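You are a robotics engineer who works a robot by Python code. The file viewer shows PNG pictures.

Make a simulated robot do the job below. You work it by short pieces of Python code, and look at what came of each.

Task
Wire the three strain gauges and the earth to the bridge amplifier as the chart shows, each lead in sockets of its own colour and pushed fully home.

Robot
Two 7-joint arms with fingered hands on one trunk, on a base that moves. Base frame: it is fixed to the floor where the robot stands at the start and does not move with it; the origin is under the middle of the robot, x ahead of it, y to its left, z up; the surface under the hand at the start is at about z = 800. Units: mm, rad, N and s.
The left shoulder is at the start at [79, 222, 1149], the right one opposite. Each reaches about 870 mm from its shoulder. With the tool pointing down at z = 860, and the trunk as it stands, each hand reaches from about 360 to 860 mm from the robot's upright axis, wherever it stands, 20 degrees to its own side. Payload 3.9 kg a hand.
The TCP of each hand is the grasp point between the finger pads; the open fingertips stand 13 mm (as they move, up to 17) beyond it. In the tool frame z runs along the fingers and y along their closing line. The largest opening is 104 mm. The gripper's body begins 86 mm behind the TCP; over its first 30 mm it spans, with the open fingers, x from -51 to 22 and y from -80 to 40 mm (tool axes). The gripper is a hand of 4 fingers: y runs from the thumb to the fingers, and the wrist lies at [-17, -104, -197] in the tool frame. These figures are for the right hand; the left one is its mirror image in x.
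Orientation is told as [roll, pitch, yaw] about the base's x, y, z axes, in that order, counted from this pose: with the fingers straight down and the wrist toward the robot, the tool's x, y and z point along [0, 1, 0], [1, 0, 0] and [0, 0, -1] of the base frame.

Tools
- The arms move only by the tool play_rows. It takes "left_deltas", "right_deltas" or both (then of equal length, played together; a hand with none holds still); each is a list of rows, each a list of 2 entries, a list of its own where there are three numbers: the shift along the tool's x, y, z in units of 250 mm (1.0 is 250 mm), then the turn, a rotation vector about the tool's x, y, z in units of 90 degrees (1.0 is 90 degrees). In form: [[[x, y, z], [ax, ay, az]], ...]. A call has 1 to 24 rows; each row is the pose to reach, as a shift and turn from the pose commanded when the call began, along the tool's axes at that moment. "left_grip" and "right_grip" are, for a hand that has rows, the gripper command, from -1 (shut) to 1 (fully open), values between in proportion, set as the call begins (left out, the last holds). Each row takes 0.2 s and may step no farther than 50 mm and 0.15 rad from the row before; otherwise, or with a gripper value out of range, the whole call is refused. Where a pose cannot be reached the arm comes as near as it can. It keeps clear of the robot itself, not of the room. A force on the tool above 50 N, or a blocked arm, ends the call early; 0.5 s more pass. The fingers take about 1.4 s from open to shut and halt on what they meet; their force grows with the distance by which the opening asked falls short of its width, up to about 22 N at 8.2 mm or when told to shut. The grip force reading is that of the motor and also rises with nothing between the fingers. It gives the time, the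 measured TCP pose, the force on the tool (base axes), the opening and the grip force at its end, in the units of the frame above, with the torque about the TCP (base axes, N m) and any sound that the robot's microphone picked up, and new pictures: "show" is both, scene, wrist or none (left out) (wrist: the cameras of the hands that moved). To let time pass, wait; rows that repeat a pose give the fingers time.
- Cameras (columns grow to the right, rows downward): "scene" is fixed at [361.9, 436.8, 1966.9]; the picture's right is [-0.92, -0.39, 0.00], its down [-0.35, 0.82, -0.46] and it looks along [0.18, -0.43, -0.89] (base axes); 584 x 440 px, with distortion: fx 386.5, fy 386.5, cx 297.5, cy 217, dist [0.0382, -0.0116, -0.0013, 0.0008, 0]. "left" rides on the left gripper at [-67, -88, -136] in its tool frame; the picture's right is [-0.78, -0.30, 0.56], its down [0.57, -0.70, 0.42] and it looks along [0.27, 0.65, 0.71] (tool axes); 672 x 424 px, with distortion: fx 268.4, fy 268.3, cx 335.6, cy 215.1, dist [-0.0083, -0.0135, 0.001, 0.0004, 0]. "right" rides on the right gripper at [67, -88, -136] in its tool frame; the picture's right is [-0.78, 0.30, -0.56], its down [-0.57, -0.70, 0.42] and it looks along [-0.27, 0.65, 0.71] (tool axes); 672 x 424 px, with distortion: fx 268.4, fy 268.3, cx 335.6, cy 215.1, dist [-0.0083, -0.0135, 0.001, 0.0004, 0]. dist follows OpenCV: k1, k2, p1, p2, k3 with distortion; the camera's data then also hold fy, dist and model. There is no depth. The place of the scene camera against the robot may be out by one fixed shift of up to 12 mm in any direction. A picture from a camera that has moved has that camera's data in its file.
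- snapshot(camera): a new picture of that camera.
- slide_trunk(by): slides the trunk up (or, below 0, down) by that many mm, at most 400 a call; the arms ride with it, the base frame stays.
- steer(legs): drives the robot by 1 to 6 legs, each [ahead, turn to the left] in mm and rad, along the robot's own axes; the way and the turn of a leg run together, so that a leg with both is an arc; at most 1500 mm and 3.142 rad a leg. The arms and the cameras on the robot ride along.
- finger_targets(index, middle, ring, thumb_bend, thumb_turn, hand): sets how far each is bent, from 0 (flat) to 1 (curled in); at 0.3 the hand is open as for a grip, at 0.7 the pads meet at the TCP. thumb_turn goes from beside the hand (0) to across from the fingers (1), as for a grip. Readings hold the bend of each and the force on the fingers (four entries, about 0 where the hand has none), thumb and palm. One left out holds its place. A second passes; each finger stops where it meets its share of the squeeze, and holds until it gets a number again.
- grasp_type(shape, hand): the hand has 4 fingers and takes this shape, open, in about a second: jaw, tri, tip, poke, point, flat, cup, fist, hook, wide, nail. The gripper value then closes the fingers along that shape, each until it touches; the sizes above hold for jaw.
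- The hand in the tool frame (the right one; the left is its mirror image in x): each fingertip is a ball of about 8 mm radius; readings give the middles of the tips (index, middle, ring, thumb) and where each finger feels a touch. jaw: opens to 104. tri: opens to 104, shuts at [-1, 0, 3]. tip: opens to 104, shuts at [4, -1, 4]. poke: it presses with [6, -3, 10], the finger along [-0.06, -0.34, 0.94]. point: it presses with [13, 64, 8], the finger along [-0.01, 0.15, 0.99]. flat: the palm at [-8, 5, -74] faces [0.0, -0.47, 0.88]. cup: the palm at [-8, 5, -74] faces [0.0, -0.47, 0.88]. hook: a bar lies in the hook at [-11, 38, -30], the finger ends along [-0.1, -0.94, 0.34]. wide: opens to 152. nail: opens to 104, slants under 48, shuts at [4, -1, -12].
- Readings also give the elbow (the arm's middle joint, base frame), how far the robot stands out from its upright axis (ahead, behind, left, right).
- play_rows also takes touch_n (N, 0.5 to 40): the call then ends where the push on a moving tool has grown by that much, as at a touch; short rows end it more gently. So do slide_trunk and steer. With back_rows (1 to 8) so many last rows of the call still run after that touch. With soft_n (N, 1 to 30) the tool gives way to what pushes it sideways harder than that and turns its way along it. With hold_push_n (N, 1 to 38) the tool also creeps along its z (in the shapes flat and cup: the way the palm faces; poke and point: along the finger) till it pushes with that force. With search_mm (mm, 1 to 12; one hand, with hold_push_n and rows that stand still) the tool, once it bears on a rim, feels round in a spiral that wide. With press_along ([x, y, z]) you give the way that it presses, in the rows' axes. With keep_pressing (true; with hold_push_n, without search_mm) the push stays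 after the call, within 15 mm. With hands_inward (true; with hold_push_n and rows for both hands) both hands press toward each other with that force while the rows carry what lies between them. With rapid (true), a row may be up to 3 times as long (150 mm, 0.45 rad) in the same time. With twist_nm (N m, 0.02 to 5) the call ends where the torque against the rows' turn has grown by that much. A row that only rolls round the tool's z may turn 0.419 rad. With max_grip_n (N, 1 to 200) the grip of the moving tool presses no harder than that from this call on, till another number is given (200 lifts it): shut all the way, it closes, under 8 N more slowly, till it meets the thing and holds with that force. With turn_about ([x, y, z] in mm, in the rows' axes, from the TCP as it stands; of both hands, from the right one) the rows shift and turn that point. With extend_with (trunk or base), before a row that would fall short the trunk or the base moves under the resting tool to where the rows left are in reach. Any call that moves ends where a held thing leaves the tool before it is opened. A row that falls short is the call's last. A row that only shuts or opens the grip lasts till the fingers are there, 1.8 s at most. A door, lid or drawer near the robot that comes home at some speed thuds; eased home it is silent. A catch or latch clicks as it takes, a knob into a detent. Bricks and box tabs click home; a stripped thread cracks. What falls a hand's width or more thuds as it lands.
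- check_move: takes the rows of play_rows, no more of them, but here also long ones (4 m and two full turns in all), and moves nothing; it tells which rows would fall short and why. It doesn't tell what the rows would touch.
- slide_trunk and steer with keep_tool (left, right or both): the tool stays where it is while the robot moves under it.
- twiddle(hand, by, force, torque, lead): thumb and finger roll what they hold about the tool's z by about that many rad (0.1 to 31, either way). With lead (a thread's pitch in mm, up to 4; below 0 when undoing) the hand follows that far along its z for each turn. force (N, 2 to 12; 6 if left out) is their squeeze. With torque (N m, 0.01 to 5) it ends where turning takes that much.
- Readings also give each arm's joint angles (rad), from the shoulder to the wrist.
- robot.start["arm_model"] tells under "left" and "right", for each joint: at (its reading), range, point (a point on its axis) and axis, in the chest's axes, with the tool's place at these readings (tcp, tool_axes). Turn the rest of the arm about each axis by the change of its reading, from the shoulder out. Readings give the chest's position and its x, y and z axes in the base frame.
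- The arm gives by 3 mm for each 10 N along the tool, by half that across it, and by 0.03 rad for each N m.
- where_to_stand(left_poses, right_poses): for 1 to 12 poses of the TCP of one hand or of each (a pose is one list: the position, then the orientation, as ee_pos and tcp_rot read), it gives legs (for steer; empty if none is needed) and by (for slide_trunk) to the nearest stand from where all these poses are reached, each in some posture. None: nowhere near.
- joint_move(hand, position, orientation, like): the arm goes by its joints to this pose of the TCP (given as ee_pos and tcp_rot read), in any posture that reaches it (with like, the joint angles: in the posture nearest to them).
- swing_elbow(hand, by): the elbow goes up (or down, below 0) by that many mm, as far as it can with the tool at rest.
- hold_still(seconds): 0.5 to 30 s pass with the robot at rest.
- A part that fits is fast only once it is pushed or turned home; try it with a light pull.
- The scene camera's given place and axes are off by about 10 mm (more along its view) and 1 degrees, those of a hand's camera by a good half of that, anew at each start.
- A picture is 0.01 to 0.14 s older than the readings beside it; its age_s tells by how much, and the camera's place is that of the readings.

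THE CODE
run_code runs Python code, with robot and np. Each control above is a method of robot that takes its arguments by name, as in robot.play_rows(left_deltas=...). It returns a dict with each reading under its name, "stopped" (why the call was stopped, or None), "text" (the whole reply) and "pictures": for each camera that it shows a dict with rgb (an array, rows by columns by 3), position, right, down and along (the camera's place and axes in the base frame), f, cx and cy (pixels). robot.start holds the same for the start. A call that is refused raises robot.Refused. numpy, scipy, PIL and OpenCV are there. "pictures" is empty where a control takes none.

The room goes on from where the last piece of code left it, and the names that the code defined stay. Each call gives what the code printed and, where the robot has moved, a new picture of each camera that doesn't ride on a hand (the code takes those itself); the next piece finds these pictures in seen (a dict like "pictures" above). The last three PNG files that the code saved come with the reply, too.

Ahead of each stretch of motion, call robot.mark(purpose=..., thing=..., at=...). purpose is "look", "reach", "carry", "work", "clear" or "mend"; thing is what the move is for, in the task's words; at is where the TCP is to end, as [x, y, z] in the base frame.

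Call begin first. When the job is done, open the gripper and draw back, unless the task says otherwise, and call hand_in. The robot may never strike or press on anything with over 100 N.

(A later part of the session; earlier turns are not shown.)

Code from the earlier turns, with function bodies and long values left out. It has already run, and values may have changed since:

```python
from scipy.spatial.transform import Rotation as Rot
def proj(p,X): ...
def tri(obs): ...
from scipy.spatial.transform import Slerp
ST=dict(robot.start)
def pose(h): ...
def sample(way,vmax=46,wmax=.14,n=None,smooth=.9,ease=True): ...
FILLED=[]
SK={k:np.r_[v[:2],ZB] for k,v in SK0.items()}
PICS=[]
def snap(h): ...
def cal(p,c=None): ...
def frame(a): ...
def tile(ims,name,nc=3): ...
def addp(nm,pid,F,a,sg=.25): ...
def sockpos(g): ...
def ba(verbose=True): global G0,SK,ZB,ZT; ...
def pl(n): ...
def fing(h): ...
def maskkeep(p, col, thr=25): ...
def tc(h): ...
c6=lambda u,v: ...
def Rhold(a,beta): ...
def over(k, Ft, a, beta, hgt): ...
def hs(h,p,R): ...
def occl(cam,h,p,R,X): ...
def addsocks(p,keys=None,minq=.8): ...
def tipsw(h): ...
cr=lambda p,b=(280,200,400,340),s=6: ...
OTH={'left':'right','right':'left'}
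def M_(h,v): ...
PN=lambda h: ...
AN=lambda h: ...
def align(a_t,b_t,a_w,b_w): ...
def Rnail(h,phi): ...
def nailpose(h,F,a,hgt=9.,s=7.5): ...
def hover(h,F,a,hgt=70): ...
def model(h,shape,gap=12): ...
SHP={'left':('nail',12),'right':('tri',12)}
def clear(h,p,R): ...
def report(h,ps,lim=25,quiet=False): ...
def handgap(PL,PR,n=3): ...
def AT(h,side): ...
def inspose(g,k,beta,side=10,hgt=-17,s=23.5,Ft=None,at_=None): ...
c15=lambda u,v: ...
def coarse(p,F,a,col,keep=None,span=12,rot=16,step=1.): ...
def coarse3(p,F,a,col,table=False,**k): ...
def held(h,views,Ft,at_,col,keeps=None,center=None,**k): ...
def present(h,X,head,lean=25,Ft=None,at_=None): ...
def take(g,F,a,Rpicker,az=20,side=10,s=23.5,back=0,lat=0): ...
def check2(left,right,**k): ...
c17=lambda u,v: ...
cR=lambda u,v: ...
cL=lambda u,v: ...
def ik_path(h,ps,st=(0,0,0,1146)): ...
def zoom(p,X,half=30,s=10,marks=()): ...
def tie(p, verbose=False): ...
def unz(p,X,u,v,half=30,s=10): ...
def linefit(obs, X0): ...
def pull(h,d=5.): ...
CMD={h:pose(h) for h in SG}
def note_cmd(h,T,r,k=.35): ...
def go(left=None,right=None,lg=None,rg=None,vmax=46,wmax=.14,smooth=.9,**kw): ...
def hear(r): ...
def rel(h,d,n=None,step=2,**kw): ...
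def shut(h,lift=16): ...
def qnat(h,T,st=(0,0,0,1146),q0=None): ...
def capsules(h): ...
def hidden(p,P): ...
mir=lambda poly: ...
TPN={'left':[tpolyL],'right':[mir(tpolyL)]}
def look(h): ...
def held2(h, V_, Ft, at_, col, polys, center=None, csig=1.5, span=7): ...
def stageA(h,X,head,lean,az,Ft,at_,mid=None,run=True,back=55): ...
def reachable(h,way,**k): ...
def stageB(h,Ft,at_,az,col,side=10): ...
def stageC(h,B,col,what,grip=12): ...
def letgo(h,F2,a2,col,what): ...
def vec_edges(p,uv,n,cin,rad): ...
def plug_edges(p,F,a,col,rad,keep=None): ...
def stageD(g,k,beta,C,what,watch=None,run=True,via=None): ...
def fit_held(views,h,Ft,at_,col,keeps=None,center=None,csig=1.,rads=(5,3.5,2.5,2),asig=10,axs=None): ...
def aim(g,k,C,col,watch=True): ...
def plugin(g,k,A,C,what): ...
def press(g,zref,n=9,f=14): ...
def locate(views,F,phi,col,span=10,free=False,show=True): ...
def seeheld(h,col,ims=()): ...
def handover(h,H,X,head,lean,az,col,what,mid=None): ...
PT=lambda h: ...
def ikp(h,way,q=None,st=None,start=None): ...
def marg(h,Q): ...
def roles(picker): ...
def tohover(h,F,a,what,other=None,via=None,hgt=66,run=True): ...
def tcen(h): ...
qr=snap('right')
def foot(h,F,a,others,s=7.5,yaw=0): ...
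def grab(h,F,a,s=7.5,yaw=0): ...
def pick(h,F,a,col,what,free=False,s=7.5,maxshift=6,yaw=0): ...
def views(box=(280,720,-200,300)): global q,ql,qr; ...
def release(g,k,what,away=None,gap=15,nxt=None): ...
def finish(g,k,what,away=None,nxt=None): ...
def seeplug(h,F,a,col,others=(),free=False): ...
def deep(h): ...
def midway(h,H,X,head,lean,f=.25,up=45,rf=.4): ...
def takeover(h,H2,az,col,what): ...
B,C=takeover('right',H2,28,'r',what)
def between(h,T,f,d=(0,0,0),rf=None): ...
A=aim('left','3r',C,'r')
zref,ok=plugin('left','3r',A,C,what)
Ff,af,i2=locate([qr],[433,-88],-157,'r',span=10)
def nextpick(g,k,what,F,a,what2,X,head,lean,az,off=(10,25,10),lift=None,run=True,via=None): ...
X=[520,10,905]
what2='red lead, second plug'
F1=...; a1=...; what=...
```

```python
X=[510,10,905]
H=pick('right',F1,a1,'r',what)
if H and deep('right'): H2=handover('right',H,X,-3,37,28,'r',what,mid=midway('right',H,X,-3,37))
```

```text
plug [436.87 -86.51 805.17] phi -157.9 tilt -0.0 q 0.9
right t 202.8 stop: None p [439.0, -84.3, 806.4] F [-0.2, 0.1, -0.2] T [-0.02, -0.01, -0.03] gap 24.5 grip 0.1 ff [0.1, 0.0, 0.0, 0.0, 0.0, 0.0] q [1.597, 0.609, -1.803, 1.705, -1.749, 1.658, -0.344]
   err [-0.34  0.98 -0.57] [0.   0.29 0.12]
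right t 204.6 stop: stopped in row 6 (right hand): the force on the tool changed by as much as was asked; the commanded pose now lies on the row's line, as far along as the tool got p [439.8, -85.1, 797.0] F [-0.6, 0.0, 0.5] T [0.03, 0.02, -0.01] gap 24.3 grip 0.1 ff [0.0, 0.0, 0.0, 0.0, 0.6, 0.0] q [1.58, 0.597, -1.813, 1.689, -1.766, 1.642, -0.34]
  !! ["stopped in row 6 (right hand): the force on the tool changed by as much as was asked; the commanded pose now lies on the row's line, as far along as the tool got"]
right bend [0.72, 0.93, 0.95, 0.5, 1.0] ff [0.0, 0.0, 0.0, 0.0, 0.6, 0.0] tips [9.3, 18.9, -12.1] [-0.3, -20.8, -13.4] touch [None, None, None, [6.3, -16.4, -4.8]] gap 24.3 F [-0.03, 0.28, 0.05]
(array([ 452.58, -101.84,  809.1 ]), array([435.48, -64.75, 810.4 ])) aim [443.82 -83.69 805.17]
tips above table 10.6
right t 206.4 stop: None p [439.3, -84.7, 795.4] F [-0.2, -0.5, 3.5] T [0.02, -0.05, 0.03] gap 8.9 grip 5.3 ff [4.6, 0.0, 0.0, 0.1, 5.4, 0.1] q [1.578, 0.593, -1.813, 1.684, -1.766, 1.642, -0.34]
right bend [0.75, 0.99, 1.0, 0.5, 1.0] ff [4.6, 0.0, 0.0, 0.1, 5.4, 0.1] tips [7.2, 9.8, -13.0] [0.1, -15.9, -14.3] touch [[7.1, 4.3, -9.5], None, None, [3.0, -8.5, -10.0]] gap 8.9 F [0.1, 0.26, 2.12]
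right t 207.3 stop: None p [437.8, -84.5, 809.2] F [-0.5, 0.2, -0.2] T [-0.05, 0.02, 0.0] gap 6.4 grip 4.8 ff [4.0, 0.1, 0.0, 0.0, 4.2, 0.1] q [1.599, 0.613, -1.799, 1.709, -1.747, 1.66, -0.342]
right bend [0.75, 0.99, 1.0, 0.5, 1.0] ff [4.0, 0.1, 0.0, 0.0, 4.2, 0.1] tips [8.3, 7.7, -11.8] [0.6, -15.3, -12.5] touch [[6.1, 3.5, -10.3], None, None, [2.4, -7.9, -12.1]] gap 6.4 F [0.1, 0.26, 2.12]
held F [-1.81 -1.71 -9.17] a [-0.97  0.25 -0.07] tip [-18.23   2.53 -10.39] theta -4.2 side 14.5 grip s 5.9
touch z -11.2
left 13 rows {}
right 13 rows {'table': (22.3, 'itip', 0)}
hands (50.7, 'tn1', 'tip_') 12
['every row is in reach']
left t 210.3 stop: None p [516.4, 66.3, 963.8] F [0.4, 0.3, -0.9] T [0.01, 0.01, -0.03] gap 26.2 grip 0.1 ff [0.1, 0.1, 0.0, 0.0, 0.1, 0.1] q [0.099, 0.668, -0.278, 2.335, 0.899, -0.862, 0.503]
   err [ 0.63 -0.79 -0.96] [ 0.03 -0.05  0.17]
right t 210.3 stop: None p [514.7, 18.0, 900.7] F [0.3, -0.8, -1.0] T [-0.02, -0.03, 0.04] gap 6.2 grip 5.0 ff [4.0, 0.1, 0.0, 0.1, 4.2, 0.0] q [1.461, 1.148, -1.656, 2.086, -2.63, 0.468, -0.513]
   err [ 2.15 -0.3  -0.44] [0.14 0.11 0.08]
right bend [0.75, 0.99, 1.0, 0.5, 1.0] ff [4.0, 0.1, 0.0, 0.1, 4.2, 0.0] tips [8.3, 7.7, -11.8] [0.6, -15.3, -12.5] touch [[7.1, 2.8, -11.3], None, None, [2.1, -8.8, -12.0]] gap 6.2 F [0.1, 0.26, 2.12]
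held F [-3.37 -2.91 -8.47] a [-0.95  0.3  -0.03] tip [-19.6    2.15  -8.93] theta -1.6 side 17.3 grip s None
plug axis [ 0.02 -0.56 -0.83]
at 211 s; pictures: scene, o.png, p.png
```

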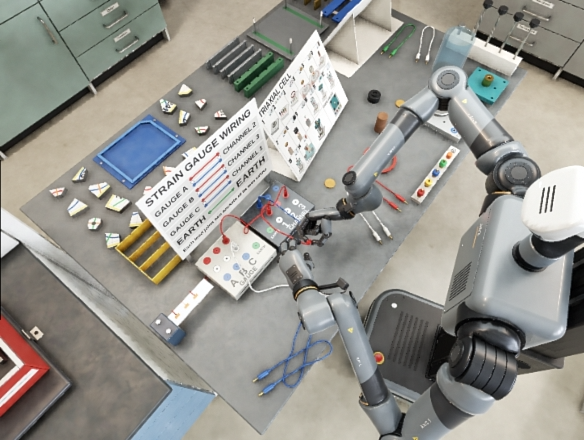

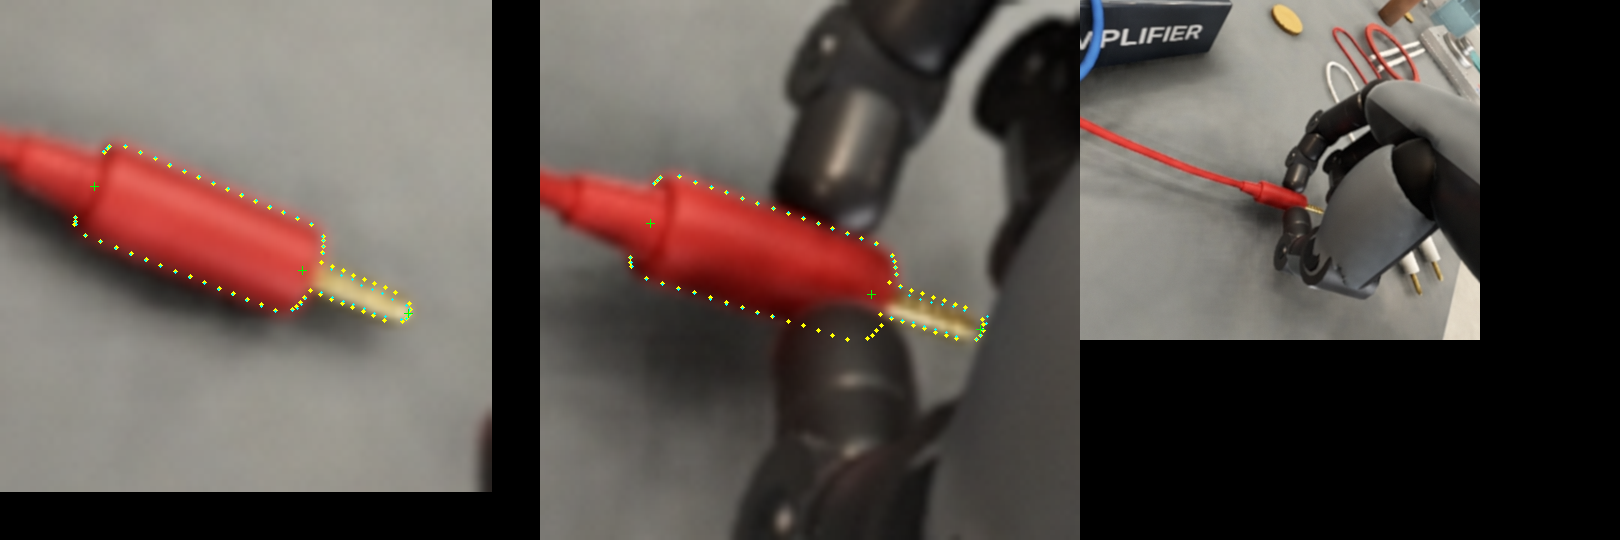

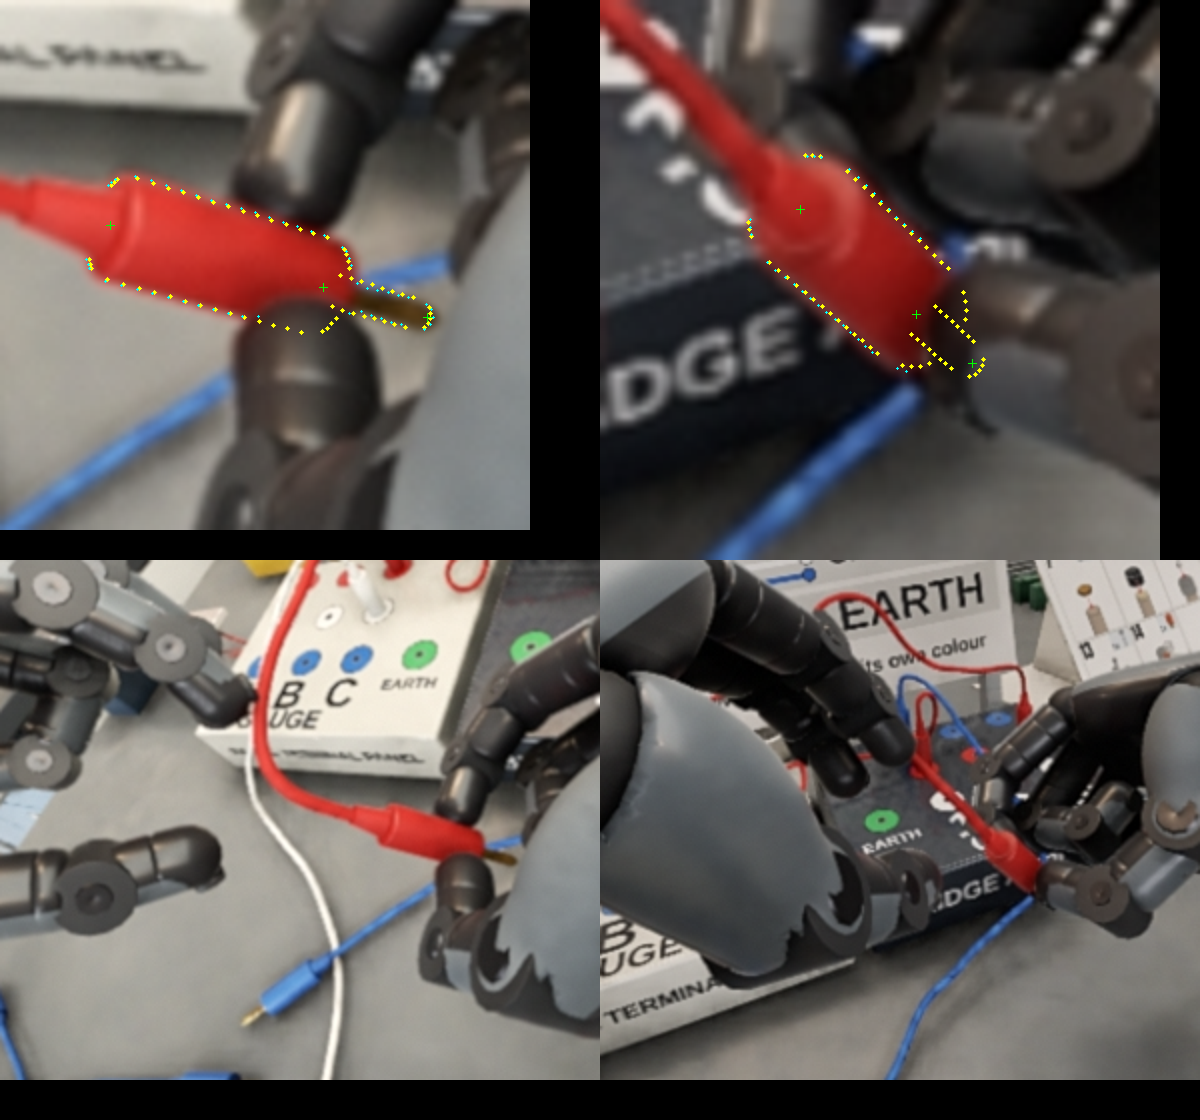

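```python
V_=look('right')
tile([cr(V_[0],(150,30,400,300),4),cr(V_[1],(220,120,470,330),4)],'o.png',2)
```

```text
at 211 s; pictures: o.png
```

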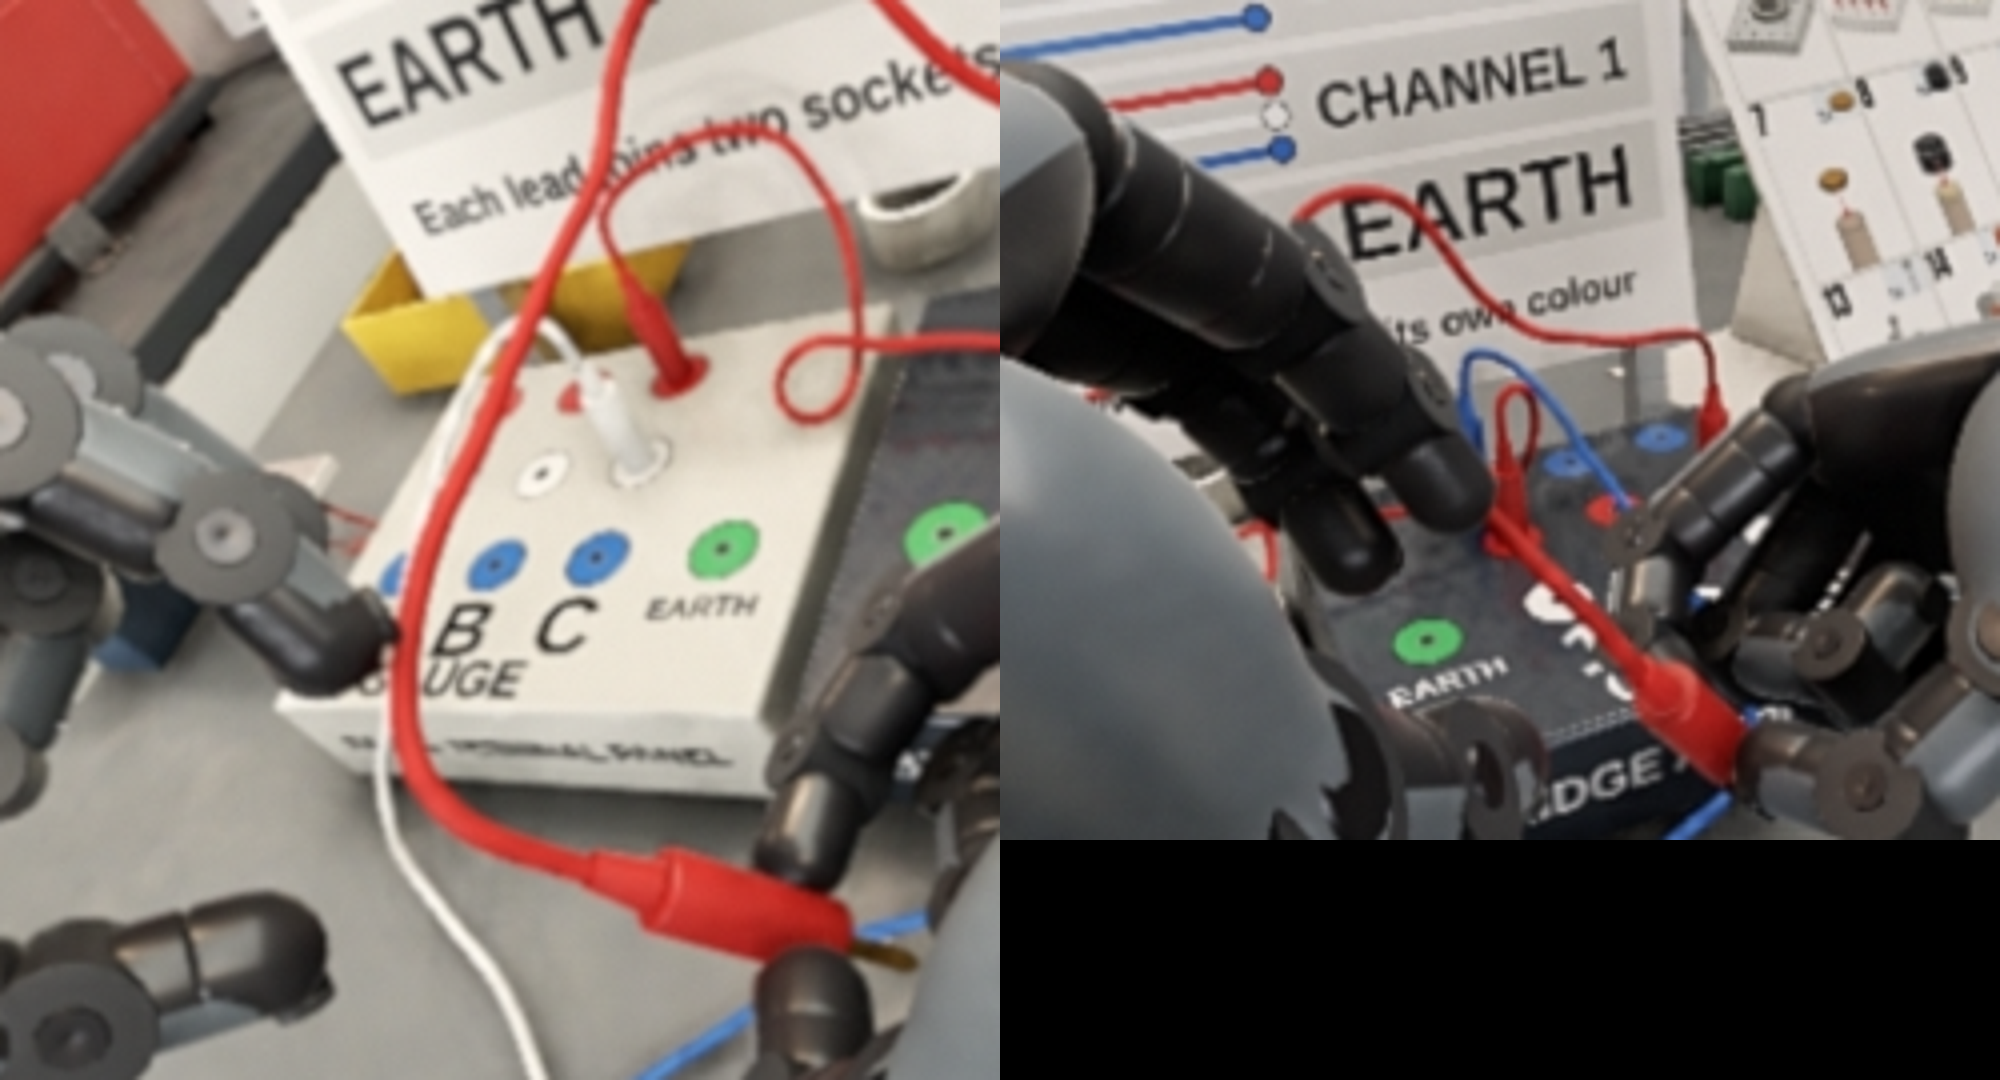

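```python
def cord3(pa,A_,pb,B_):
    B_=np.array(B_,float);t=np.linspace(0,len(B_)-1,400);Bd=np.c_[np.interp(t,range(len(B_)),B_[:,0]),np.interp(t,range(len(B_)),B_[:,1])];out=[]
    for uv in A_:
        res=[tri([(pa,np.array(uv,float)),(pb,b)]) for b in Bd[::2]];e=[sum(r[1]) for r in res];i=int(np.argmin(e));out.append(np.r_[res[i][0],e[i]])
    return np.array(out)
A_=np.array([(590,870),(500,845),(440,800),(410,740),(405,660),(420,560),(460,480),(520,345),(600,170),(620,50)])/4+[150,30]
B_=(np.array([(1640,670),(1570,590),(1495,515),(1400,420),(1330,330),(1295,260),(1300,215),(1340,190),(1400,200)])-[1000,0])/4+[220,120]
Cd=cord3(V_[0],A_,V_[1],B_);print(Cd)
P=pose('right');Fw=P[0]+P[1]@H2[0];aw=P[1]@H2[1]
pl,Rl=pose('left');print('in left tool frame');print((Cd[:,:3]-pl)@Rl)
print(ST['left_fingertips'])
```

```text
[[509.48  32.17 936.36   0.07]
 [508.56  39.08 947.92   0.23]
 [511.61  43.27 956.41   0.11]
 [518.02  45.53 961.82   0.17]
 [528.53  46.07 965.72   0.38]
 [543.9   45.22 968.82   0.19]
 [559.16  42.11 968.46   0.64]
 [586.92  35.98 969.95   0.08]
 [627.76  25.   972.97   0.09]
 [647.05  18.03 982.56   0.07]]
in left tool frame
[[-12.2   -7.1   42.03]
 [-14.07  -5.22  28.8 ]
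 [-14.25  -0.36  20.12]
 [-12.46   6.72  15.41]
 [ -9.05  17.23  13.46]
 [ -3.79  32.03  13.63]
 [  1.7   45.99  17.82]
 [ 10.23  72.39  24.19]
 [ 20.97 112.15  34.24]
 [ 20.45 134.78  34.14]]
[[-8.9, 20.6, 4.3], [11.1, 21.4, 3.0], [29.7, -7.2, -54.6], [1.4, -22.3, 3.4]]
at 211 s; pictures: none, as the robot has not moved
```

```python
def densify(Cd,n=60):
    t=np.linspace(0,len(Cd)-1,n);return np.stack([np.interp(t,range(len(Cd)),Cd[:,i]) for i in range(3)],1)
def cordgap(g,way,Cd):
    Xm,N=model(g,*SHP[g]);Cc=densify(Cd)
    for p,R in sample([CMD[g]]+way,vmax=9,wmax=.11,smooth=.5):
        L=(Cc-p)@R;d=np.linalg.norm(L[:,None]-Xm[None,:,:3],axis=2)-Xm[:,3]-2;i,j=np.unravel_index(d.argmin(),d.shape)
        print(round(d.min(),1),N[j],(L[i]-Xm[j,:3]).round(0),handgap(*(((p,R),pose('right')) if g=='left' else (pose('left'),(p,R))),1))
SHP['left']=('tri',26)
for az in (10,20):
    way=[take('left',Fw,aw,P[1],az,back=56,lat=25),take('left',Fw,aw,P[1],az,back=26,lat=22),take('left',Fw,aw,P[1],az,back=8,lat=5),take('left',Fw,aw,P[1],az)]
    print(az,reachable('left',way));cordgap('left',way,Cd)
```

```text
10 True
1.3 in [-4.  0.  4.] [(50.7, 'tn1', 'tip_')]
4.4 itip [-9.  3. 11.] [(51.2, 'tn1', 'tip_')]
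7.2 itip [-14.   1.   9.] [(50.0, 'tn1', 'tip_')]
5.2 itip [-15.   1.   1.] [(42.5, 'tn1', 'tip_')]
3.2 idip [-11.  -0.   9.] [(34.9, 'tn1', 'tip_')]
-2.5 idip [-9.  1.  1.] [(27.1, 'tn1', 'tip_')]
-3.3 idip [-5.  0. -6.] [(19.1, 'tn1', 'tip_')]
-2.8 ipip [ 2. -1.  9.] [(11.1, 'tn1', 'tip_')]
-5.1 ipip [7. 1. 2.] [(3.3, 'tn1', 'tip_')]
-1.4 ipip [10. -1. -3.] [(-2.0, 'tn1', 'tip_')]
-0.8 mpip [-10.   2.  -5.] [(-4.2, 'tn1', 'tip_')]
20 True
2.3 itip [-6.  2. 11.] [(51.5, 'tn1', 'tip_')]
2.0 itip [-11.   2.   4.] [(46.9, 'tn1', 'tip_')]
1.8 idip [-7.  1. 11.] [(39.3, 'tn1', 'tip_')]
-5.9 idip [-5.  1.  3.] [(31.4, 'tn1', 'tip_')]
-6.0 idip [-2. -0. -5.] [(23.3, 'tn1', 'tip_')]
-0.2 ipip [ 7. -1. 10.] [(15.2, 'tn1', 'tip_')]
-1.5 mpip [-10.   3.   3.] [(7.3, 'tn1', 'tip_')]
-5.0 mpip [-6.  1. -3.] [(2.1, 'tn1', 'tip_')]
-4.9 mpip [-4.  2. -6.] [(-0.1, 'tn1', 'tip_')]
at 211 s; pictures: scene
```

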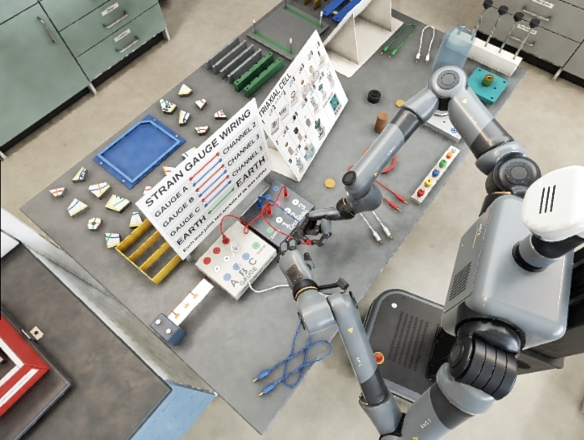

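```python
def stageB(h,Ft,at_,az,col,side=10,pre=None):
    g=OTH[h];P=pose(h);Fw=P[0]+P[1]@Ft;aw=P[1]@at_
    pre=pre or [(az,24,2)]
    way=[take(g,Fw,aw,P[1],z,side,back=b,lat=l) for z,b,l in pre]+[take(g,Fw,aw,P[1],az,side)]
    print('gap',handgap(*((P,way[-1]) if h=='left' else (way[-1],P)),2))
    if not reachable(g,way): return None
    go(**{g:way},vmax=24 if len(pre)==1 else 16,wmax=.11,smooth=.5);fing(h)
    V_=look(h);Ft,at_,ims=held2(h,V_,Ft,at_,col,TPN[h],span=5);tile(ims+[cr(V_[0],(270,170,450,350) if h=='left' else (221,170,401,350),3)],'o.png')
    P=pose(h);p,R=pose(g);F2=R.T@(P[0]+P[1]@Ft-p);a2=R.T@P[1]@at_;d=F2-23.5*a2-PT(g);print('in placer',F2,a2,'off',d)
    return Ft,at_,F2,a2,d
robot.mark(purpose='reach',thing=what,at=(Fw-23.5*aw).tolist())
B=stageB('right',*H2,25,'r',pre=[(14,56,25),(12,26,22),(20,8,5)])
```

```text
gap [(2.0, 'tn1', 'tip_'), (2.3, 'ttip', 'tip_')]
left t 212.6 stop: None p [507.1, 23.8, 926.2] F [1.0, 0.3, 0.1] T [-0.03, 0.0, -0.03] gap 26.2 grip 0.1 ff [0.1, 0.0, 0.0, 0.0, 0.0, 0.0] q [0.079, 0.572, -0.483, 2.313, 0.536, -0.822, 0.632]
   err [-0.35 -0.51  0.13] [ 0.05  0.11 -0.22]
right bend [0.75, 0.99, 1.0, 0.5, 1.0] ff [4.2, 0.0, 0.1, 0.1, 4.1, 0.0] tips [8.3, 7.7, -11.8] [0.6, -15.3, -12.5] touch [[6.5, 2.7, -11.6], None, None, [2.4, -8.5, -11.7]] gap 6.2 F [0.1, 0.26, 2.12]
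held F [-2.96 -3.53 -8.78] a [-0.96  0.28  0.06] tip [-19.25   1.22  -7.68] theta 3.9 side 16.2 grip s None
in placer [ 2.38 -2.86 26.7 ] [ 0.08 -0.22  0.97] off [-1.42  1.1  -0.13]
at 214 s; pictures: scene, o.png
```

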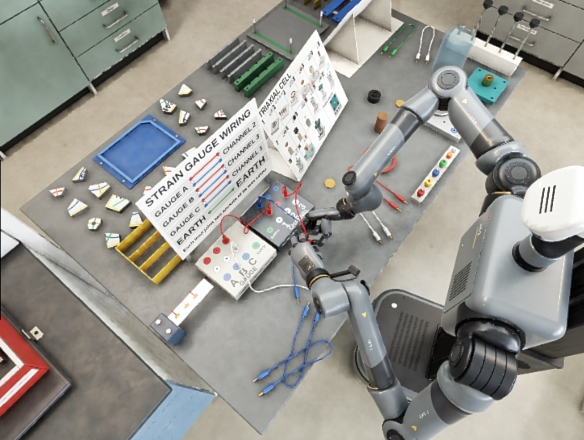

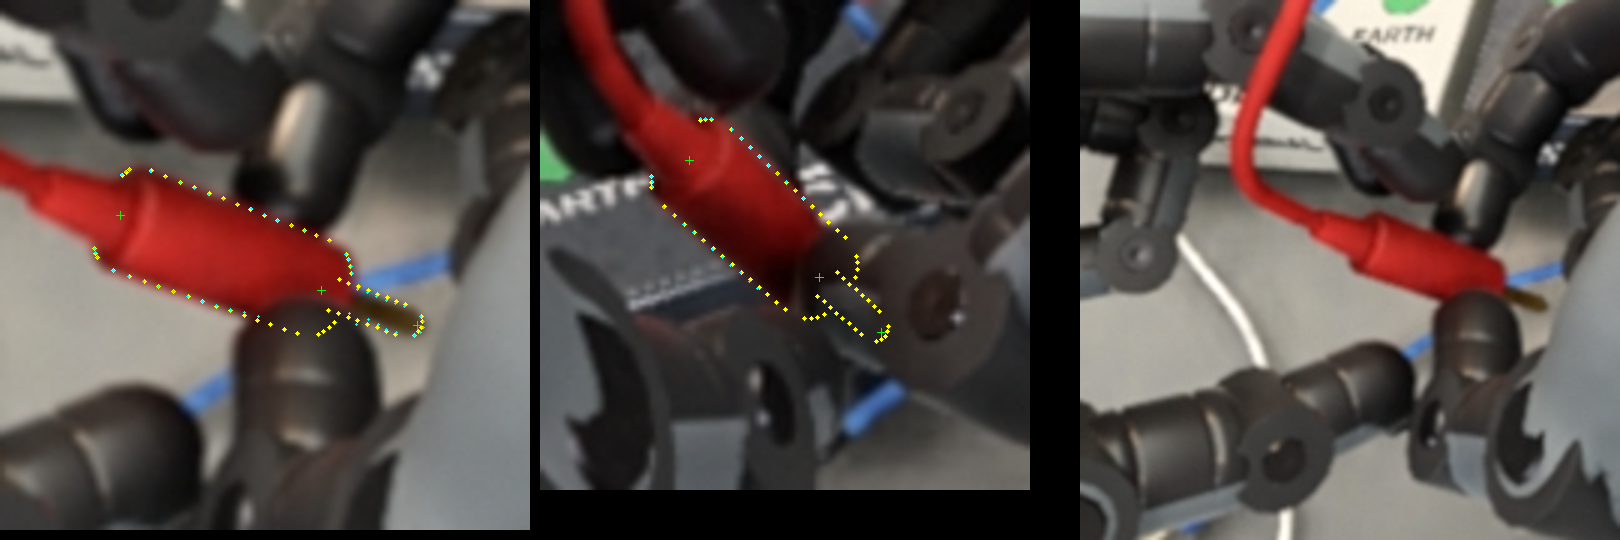

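```python
C=stageC('right',B,'r',what)
if C:
    for b in (-15,): stageD('left','Br',b,C,what,run=False)
```

```text
left bend [0.68, 0.71, 0.99, 0.67, 1.0] ff [4.7, 2.9, 0.1, 0.1, 7.9, 0.1] tips [-8.1, 10.1, 3.9] [0.0, -10.5, 2.2] touch [[-4.4, 5.9, 3.2], [6.1, 4.5, 3.1], None, [-0.3, -7.1, 4.5]] gap 5.6 F [0.23, 0.73, 0.17]
right bend [0.75, 0.99, 1.0, 0.5, 1.0] ff [4.2, 0.0, 0.0, 0.0, 7.3, 0.0] tips [8.3, 7.7, -11.8] [0.6, -15.3, -12.5] touch [[5.9, 2.3, -11.2], None, None, [3.1, -11.6, -10.2]] gap 6.9 F [-0.6, -0.79, -0.59]
left bend [0.68, 0.71, 1.0, 0.67, 1.0] ff [5.2, 2.8, 0.0, 0.0, 7.1, 0.0] tips [-8.1, 10.1, 3.9] [0.0, -10.5, 2.2] touch [[-4.2, 6.6, 3.2], [6.8, 5.7, 3.1], None, [0.0, -4.7, 3.6]] gap 5.5 F [0.23, 0.73, 0.17]
held F [ 5.63 -2.21 26.9 ] a [ 0.11 -0.14  0.98] tip [ 7.51 -4.61 43.62] theta 83.6 side -8.1 grip s 23.4
left 9 rows {'chart': (21.8, 'rpip', 8), 'plugCr': (21.4, 'itip', 8)}
right 9 rows {}
hands (30.1, 'itip', 'itip') 0
['every row is in reach']
left 1 rows {'boxes': (11.0, 'tn2', 0), 'chart': (18.4, 'rpip', 0), 'plugCr': (16.6, 'itip', 0)}
watcher sees socket at [283.54 137.15] dist 451 heading 30 elev 29
at 221 s; pictures: scene, o.png
```

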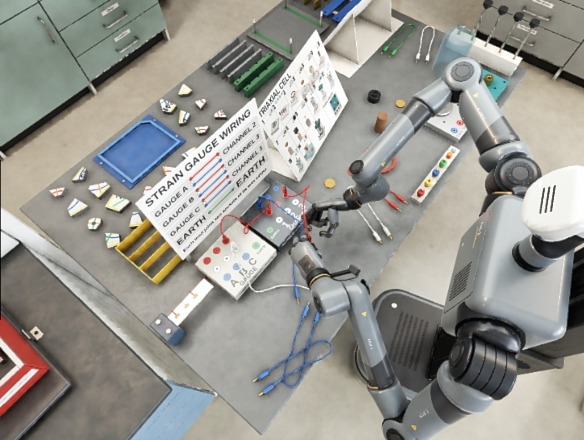

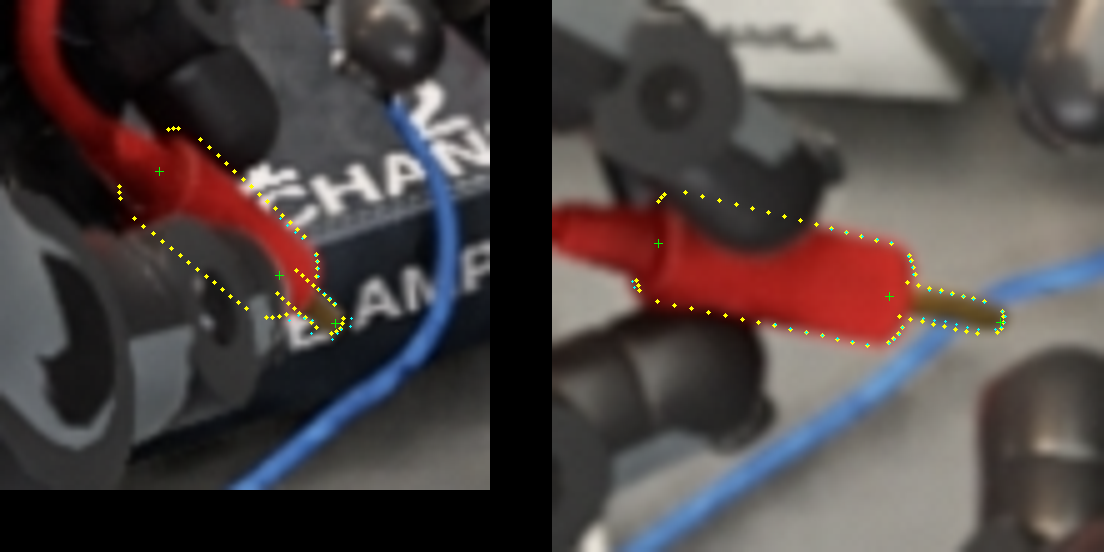

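```python
q=snap('scene');qr=snap('right');ql=snap('left')
tile([cr(q,(190,195,290,305),9),cr(qr,(230,90,340,200),9)],'o.png',2);print(proj(q,SK['Br']),proj(qr,SK['Br']))
```

```text
[216.17 250.18] [282.42 136.7 ]
at 221 s; pictures: o.png
```

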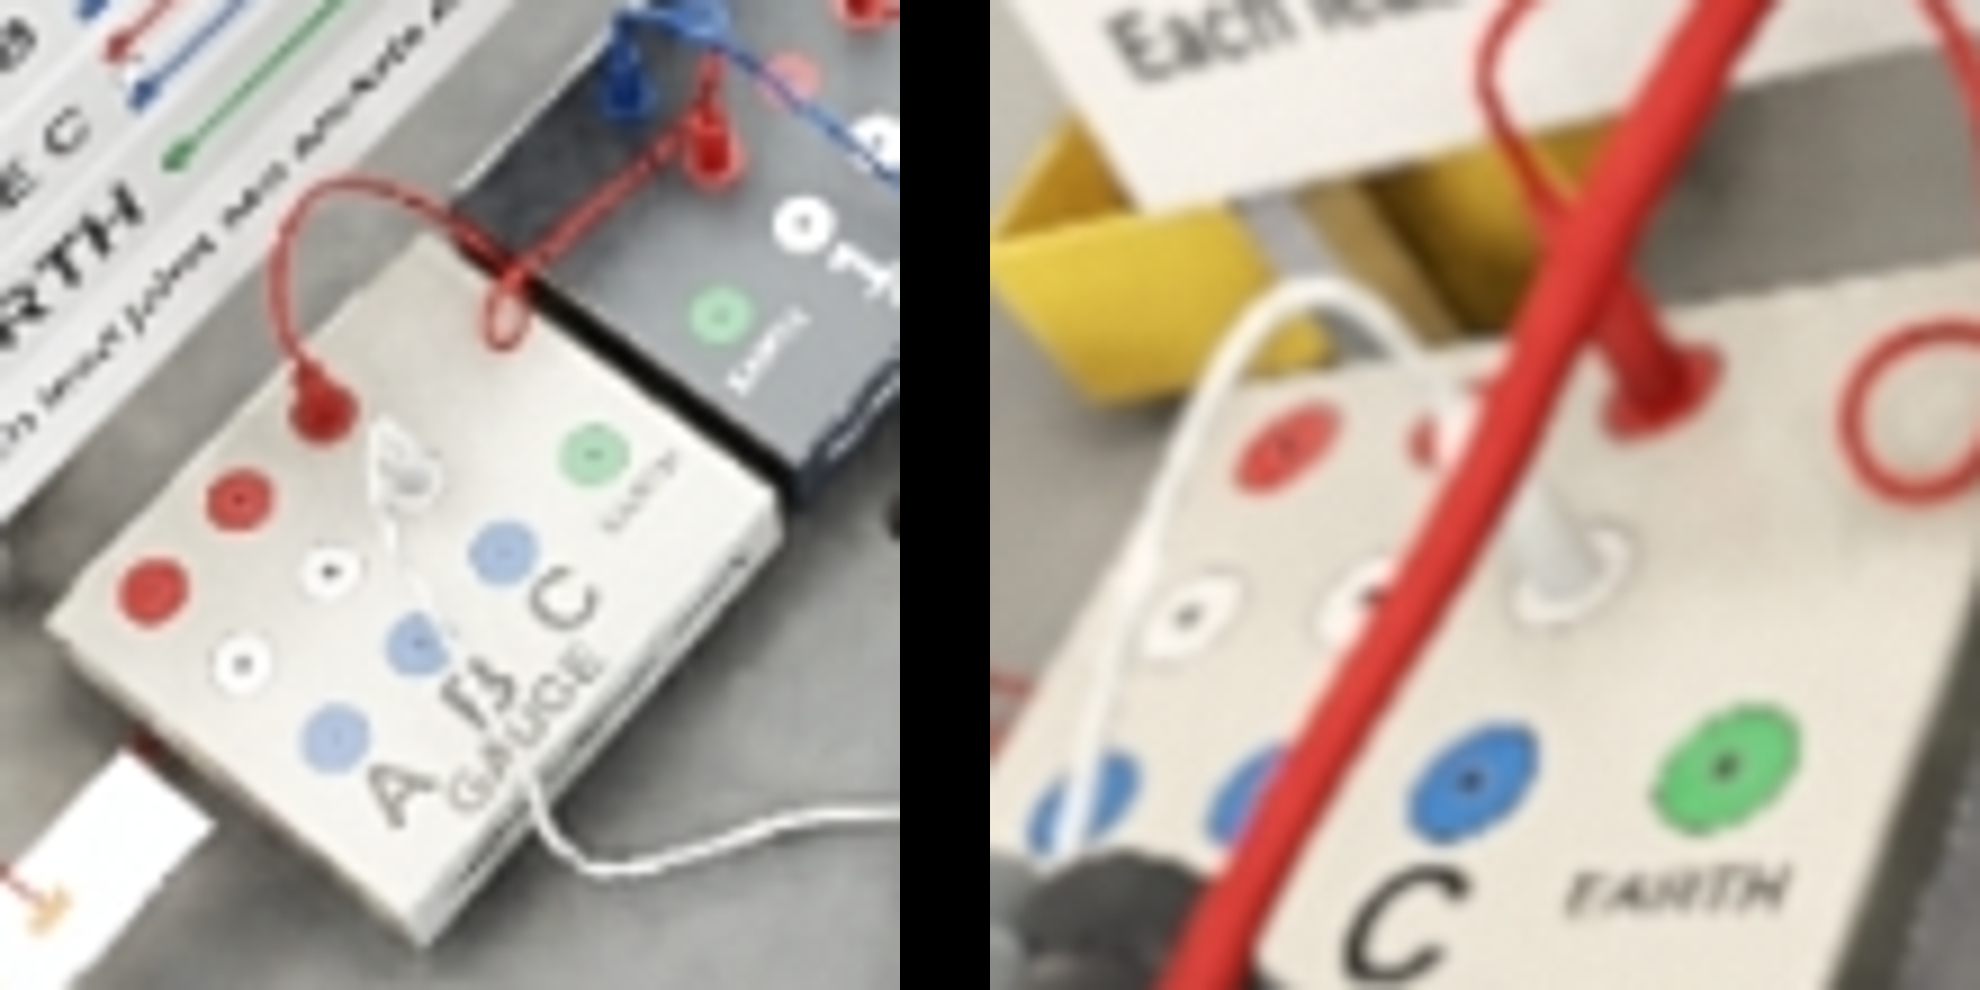

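```python
def stageD(g,k,beta,C,what,watch=None,run=True,via=None,top=32):
    SHP[g]=('tri',8);T=inspose(g,k,beta,hgt=9,Ft=C[0],at_=C[1]);p,R=CMD[g];sl=Slerp([0,1],Rot.from_matrix([R,T[1]]))
    m=(p+T[0])/2;m[2]=max(p[2],T[0][2])+30+5*len(FILLED)**.5*2
    way=(via(T,sl) if via else [(m,sl(.6).as_matrix())])+[(T[0]+[0,0,top],T[1]),T];h=OTH[g]
    W={g:way,h:watch or [CMD[h]]};check2(W['left'],W['right'],vmax=42);report(g,[inspose(g,k,beta,hgt=-17,Ft=C[0],at_=C[1])])
    Pw=W[h][-1];cam=dict(cal(PICS[1 if h=='left' else 2]));p0,R0_=cam['tcp'];Rr=Pw[1]@R0_.T
    cam['position']=Pw[0]+Rr@(cam['position']-p0)
    for kk in ('right','down','along'): cam[kk]=Rr@cam[kk]
    v=SK[k]-cam['position'];print('watcher sees socket at',proj(cam,SK[k]),'dist',round(np.linalg.norm(v)),'heading',round(np.rad2deg(np.arctan2(v[1],v[0]))),'elev',round(np.rad2deg(np.arcsin(-v[2]/np.linalg.norm(v)))))
    if run:
        robot.mark(purpose='carry',thing=what,at=(T[0]-[0,0,26]).tolist())
        kw={g[0]+'g':-1,'max_grip_n':12} if ST[g+'_finger forces'][4]<9.5 else {}
        go(**{x:W[x] for x in W if x==g or watch},vmax=42,smooth=.6,**kw);fing(g)
Pp,Fw,aw=present('left',[520,105,895],-3,20);Tk=take('right',Fw,aw,Pp[1],28,back=55,lat=12);print(Tk[0],CMD['right'][0])
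via=lambda T,sl:[(np.array([600,60,985.]),sl(.5).as_matrix()),(T[0]+[-25,-3,92],sl(.95).as_matrix())]
for d in ((0,-100,-10),(-10,-110,-40)):
    Wt=(Tk[0]+d,Tk[1]);stageD('left','Br',-15,C,what,watch=[Wt],via=via,top=50,run=False)
Wt=between('right',(Tk[0]+[-10,-90,-20],Tk[1]),.5);print(Wt[0]);stageD('left','Br',-15,C,what,watch=[Wt],via=via,top=50,run=False)
```

```text
[521.    67.61 968.92] [505.44 -13.45 912.92]
left 10 rows {'chart': (21.8, 'rpip', 9), 'plugCr': (21.4, 'itip', 9)}
right 10 rows {}
hands (29.4, 'itip', 'itip') 0
['every row is in reach']
left 1 rows {'boxes': (11.0, 'tn2', 0), 'chart': (18.4, 'rpip', 0), 'plugCr': (16.6, 'itip', 0)}
watcher sees socket at [316.66 190.58] dist 483 heading 25 elev 28
left 10 rows {'chart': (21.8, 'rpip', 9), 'plugCr': (21.4, 'itip', 9)}
right 10 rows {}
hands (30.8, 'itip', 'itip') 0
['every row is in reach']
left 1 rows {'boxes': (11.0, 'tn2', 0), 'chart': (18.4, 'rpip', 0), 'plugCr': (16.6, 'itip', 0)}
watcher sees socket at [320.71 172.31] dist 482 heading 26 elev 24
[508.22 -17.92 930.92]
left 10 rows {'chart': (21.8, 'rpip', 9), 'plugCr': (21.4, 'itip', 9)}
right 10 rows {}
hands (29.9, 'itip', 'itip') 0
['every row is in reach']
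left 1 rows {'boxes': (11.0, 'tn2', 0), 'chart': (18.4, 'rpip', 0), 'plugCr': (16.6, 'itip', 0)}
watcher sees socket at [314.04 158.45] dist 467 heading 26 elev 29
at 221 s; pictures: scene
```

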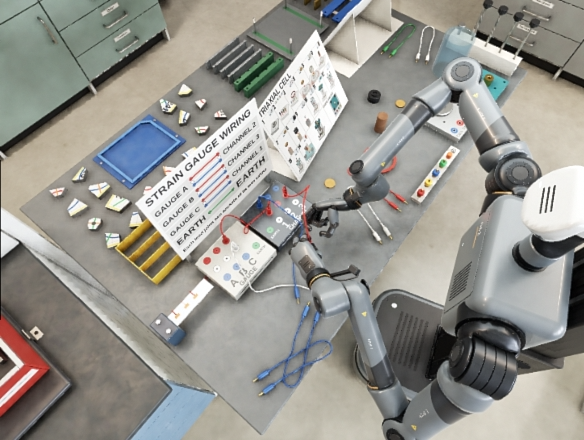

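```python
Fb,ab,i1=locate([q],[488,158],115,'b',span=4);tile(i1,'o.png')
sv=dict(SHP)
for d in ((-10,-30,-10),(0,-45,10),(0,-60,30)):
    Wt=(Tk[0]+d,Tk[1]);SHP.update(sv);stageD('left','Br',-15,C,what,watch=[Wt],via=via,top=50,run=False)
    SHP.update(left=('nail',24),right=('tri',25));print('   pick gap',handgap(hover('left',Fb,ab,66),Wt,1),handgap(nailpose('left',Fb,ab),Wt,1))
SHP.update(sv)
```

```text
plug [489.65 153.67 805.17] phi 122.0 tilt -0.0 q 0.95
left 10 rows {'chart': (21.8, 'rpip', 9), 'plugCr': (21.4, 'itip', 9)}
right 10 rows {}
hands (25.6, 'itip', 'itip') 0
['every row is in reach']
left 1 rows {'boxes': (11.0, 'tn2', 0), 'chart': (18.4, 'rpip', 0), 'plugCr': (16.6, 'itip', 0)}
watcher sees socket at [350.94 209.79] dist 470 heading 16 elev 29
   pick gap [(3.5, 'cam', 'tmcp')] [(-3.5, 'cam', 'tn1')]
left 10 rows {'chart': (21.8, 'rpip', 9), 'plugCr': (21.4, 'itip', 9)}
right 10 rows {}
hands (25.8, 'itip', 'itip') 0
['every row is in reach']
left 1 rows {'boxes': (11.0, 'tn2', 0), 'chart': (18.4, 'rpip', 0), 'plugCr': (16.6, 'itip', 0)}
watcher sees socket at [337.24 215.89] dist 475 heading 18 elev 31
   pick gap [(22.3, 'cam', 'tip_')] [(21.4, 'cam', 'tn1')]
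left 10 rows {'chart': (21.8, 'rpip', 9), 'plugCr': (21.4, 'itip', 9)}
right 10 rows {}
hands (26.3, 'itip', 'itip') 0
['every row is in reach']
left 1 rows {'boxes': (11.0, 'tn2', 0), 'chart': (18.4, 'rpip', 0), 'plugCr': (16.6, 'itip', 0)}
watcher sees socket at [326.79 219.99] dist 490 heading 20 elev 33
   pick gap [(33.7, 'cam', 'tn1')] [(43.2, 'cam', 'tn1')]
at 221 s; pictures: scene, o.png
```

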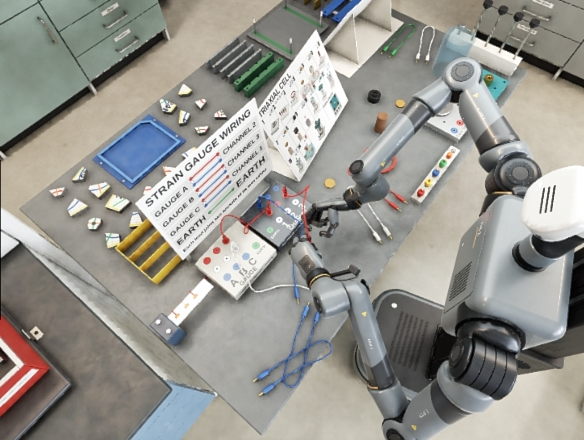

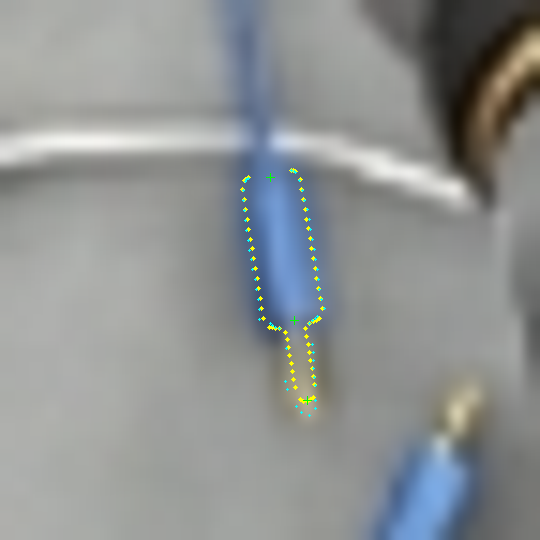

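```python
Wt=(Tk[0]+[0,-60,22],Tk[1])
stageD('left','Br',-15,C,what,watch=[Wt],via=via,top=50)
A=aim('left','Br',C,'r')
```

```text
left 10 rows {'chart': (21.8, 'rpip', 9), 'plugCr': (21.4, 'itip', 9)}
right 10 rows {}
hands (26.5, 'itip', 'itip') 0
['every row is in reach']
left 1 rows {'boxes': (11.0, 'tn2', 0), 'chart': (18.4, 'rpip', 0), 'plugCr': (16.6, 'itip', 0)}
watcher sees socket at [328.27 216.58] dist 486 heading 20 elev 32
left t 223.4 stop: None p [770.3, 121.3, 896.6] F [-0.4, 0.3, 0.5] T [0.0, -0.02, 0.04] gap 1.0 grip 8.3 ff [5.9, 3.8, 0.0, 0.1, 7.2, 0.0] q [0.988, 0.52, -0.586, 1.1, 1.068, -0.986, -0.058]
   err [-0.91 -1.32 -0.81] [ 0.21  0.32 -0.14]
right t 223.4 stop: None p [520.2, 7.1, 989.2] F [-0.3, 0.6, 0.3] T [0.02, -0.01, 0.02] gap 23.8 grip 0.0 ff [0.0, 0.1, 0.1, 0.0, 0.0, 0.0] q [2.147, 1.121, -2.046, 2.143, -2.466, 0.431, -1.197]
   err [-0.8  -0.51 -1.72] [-0.22  0.05 -0.34]
left bend [0.67, 0.71, 1.0, 0.69, 1.0] ff [5.9, 3.8, 0.0, 0.1, 7.2, 0.0] tips [-8.1, 10.5, 4.8] [1.9, -10.4, 2.9] touch [[-4.3, 6.4, 3.9], [5.6, 4.1, 3.8], None, [-0.1, -3.6, 3.8]] gap 1.0 F [0.23, 0.73, 0.17]
sockets used [5, 7]
held F [ 3.71 -1.44 27.01] a [ 0.06 -0.13  0.99] tip [ 4.81 -3.72 43.82] theta 86.3 side -7.7 grip s 24.1
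tip - socket [-1.78 -3.91  8.91] axis [-0.02 -0.04 -1.  ]
at 223 s; pictures: scene, o.png
```

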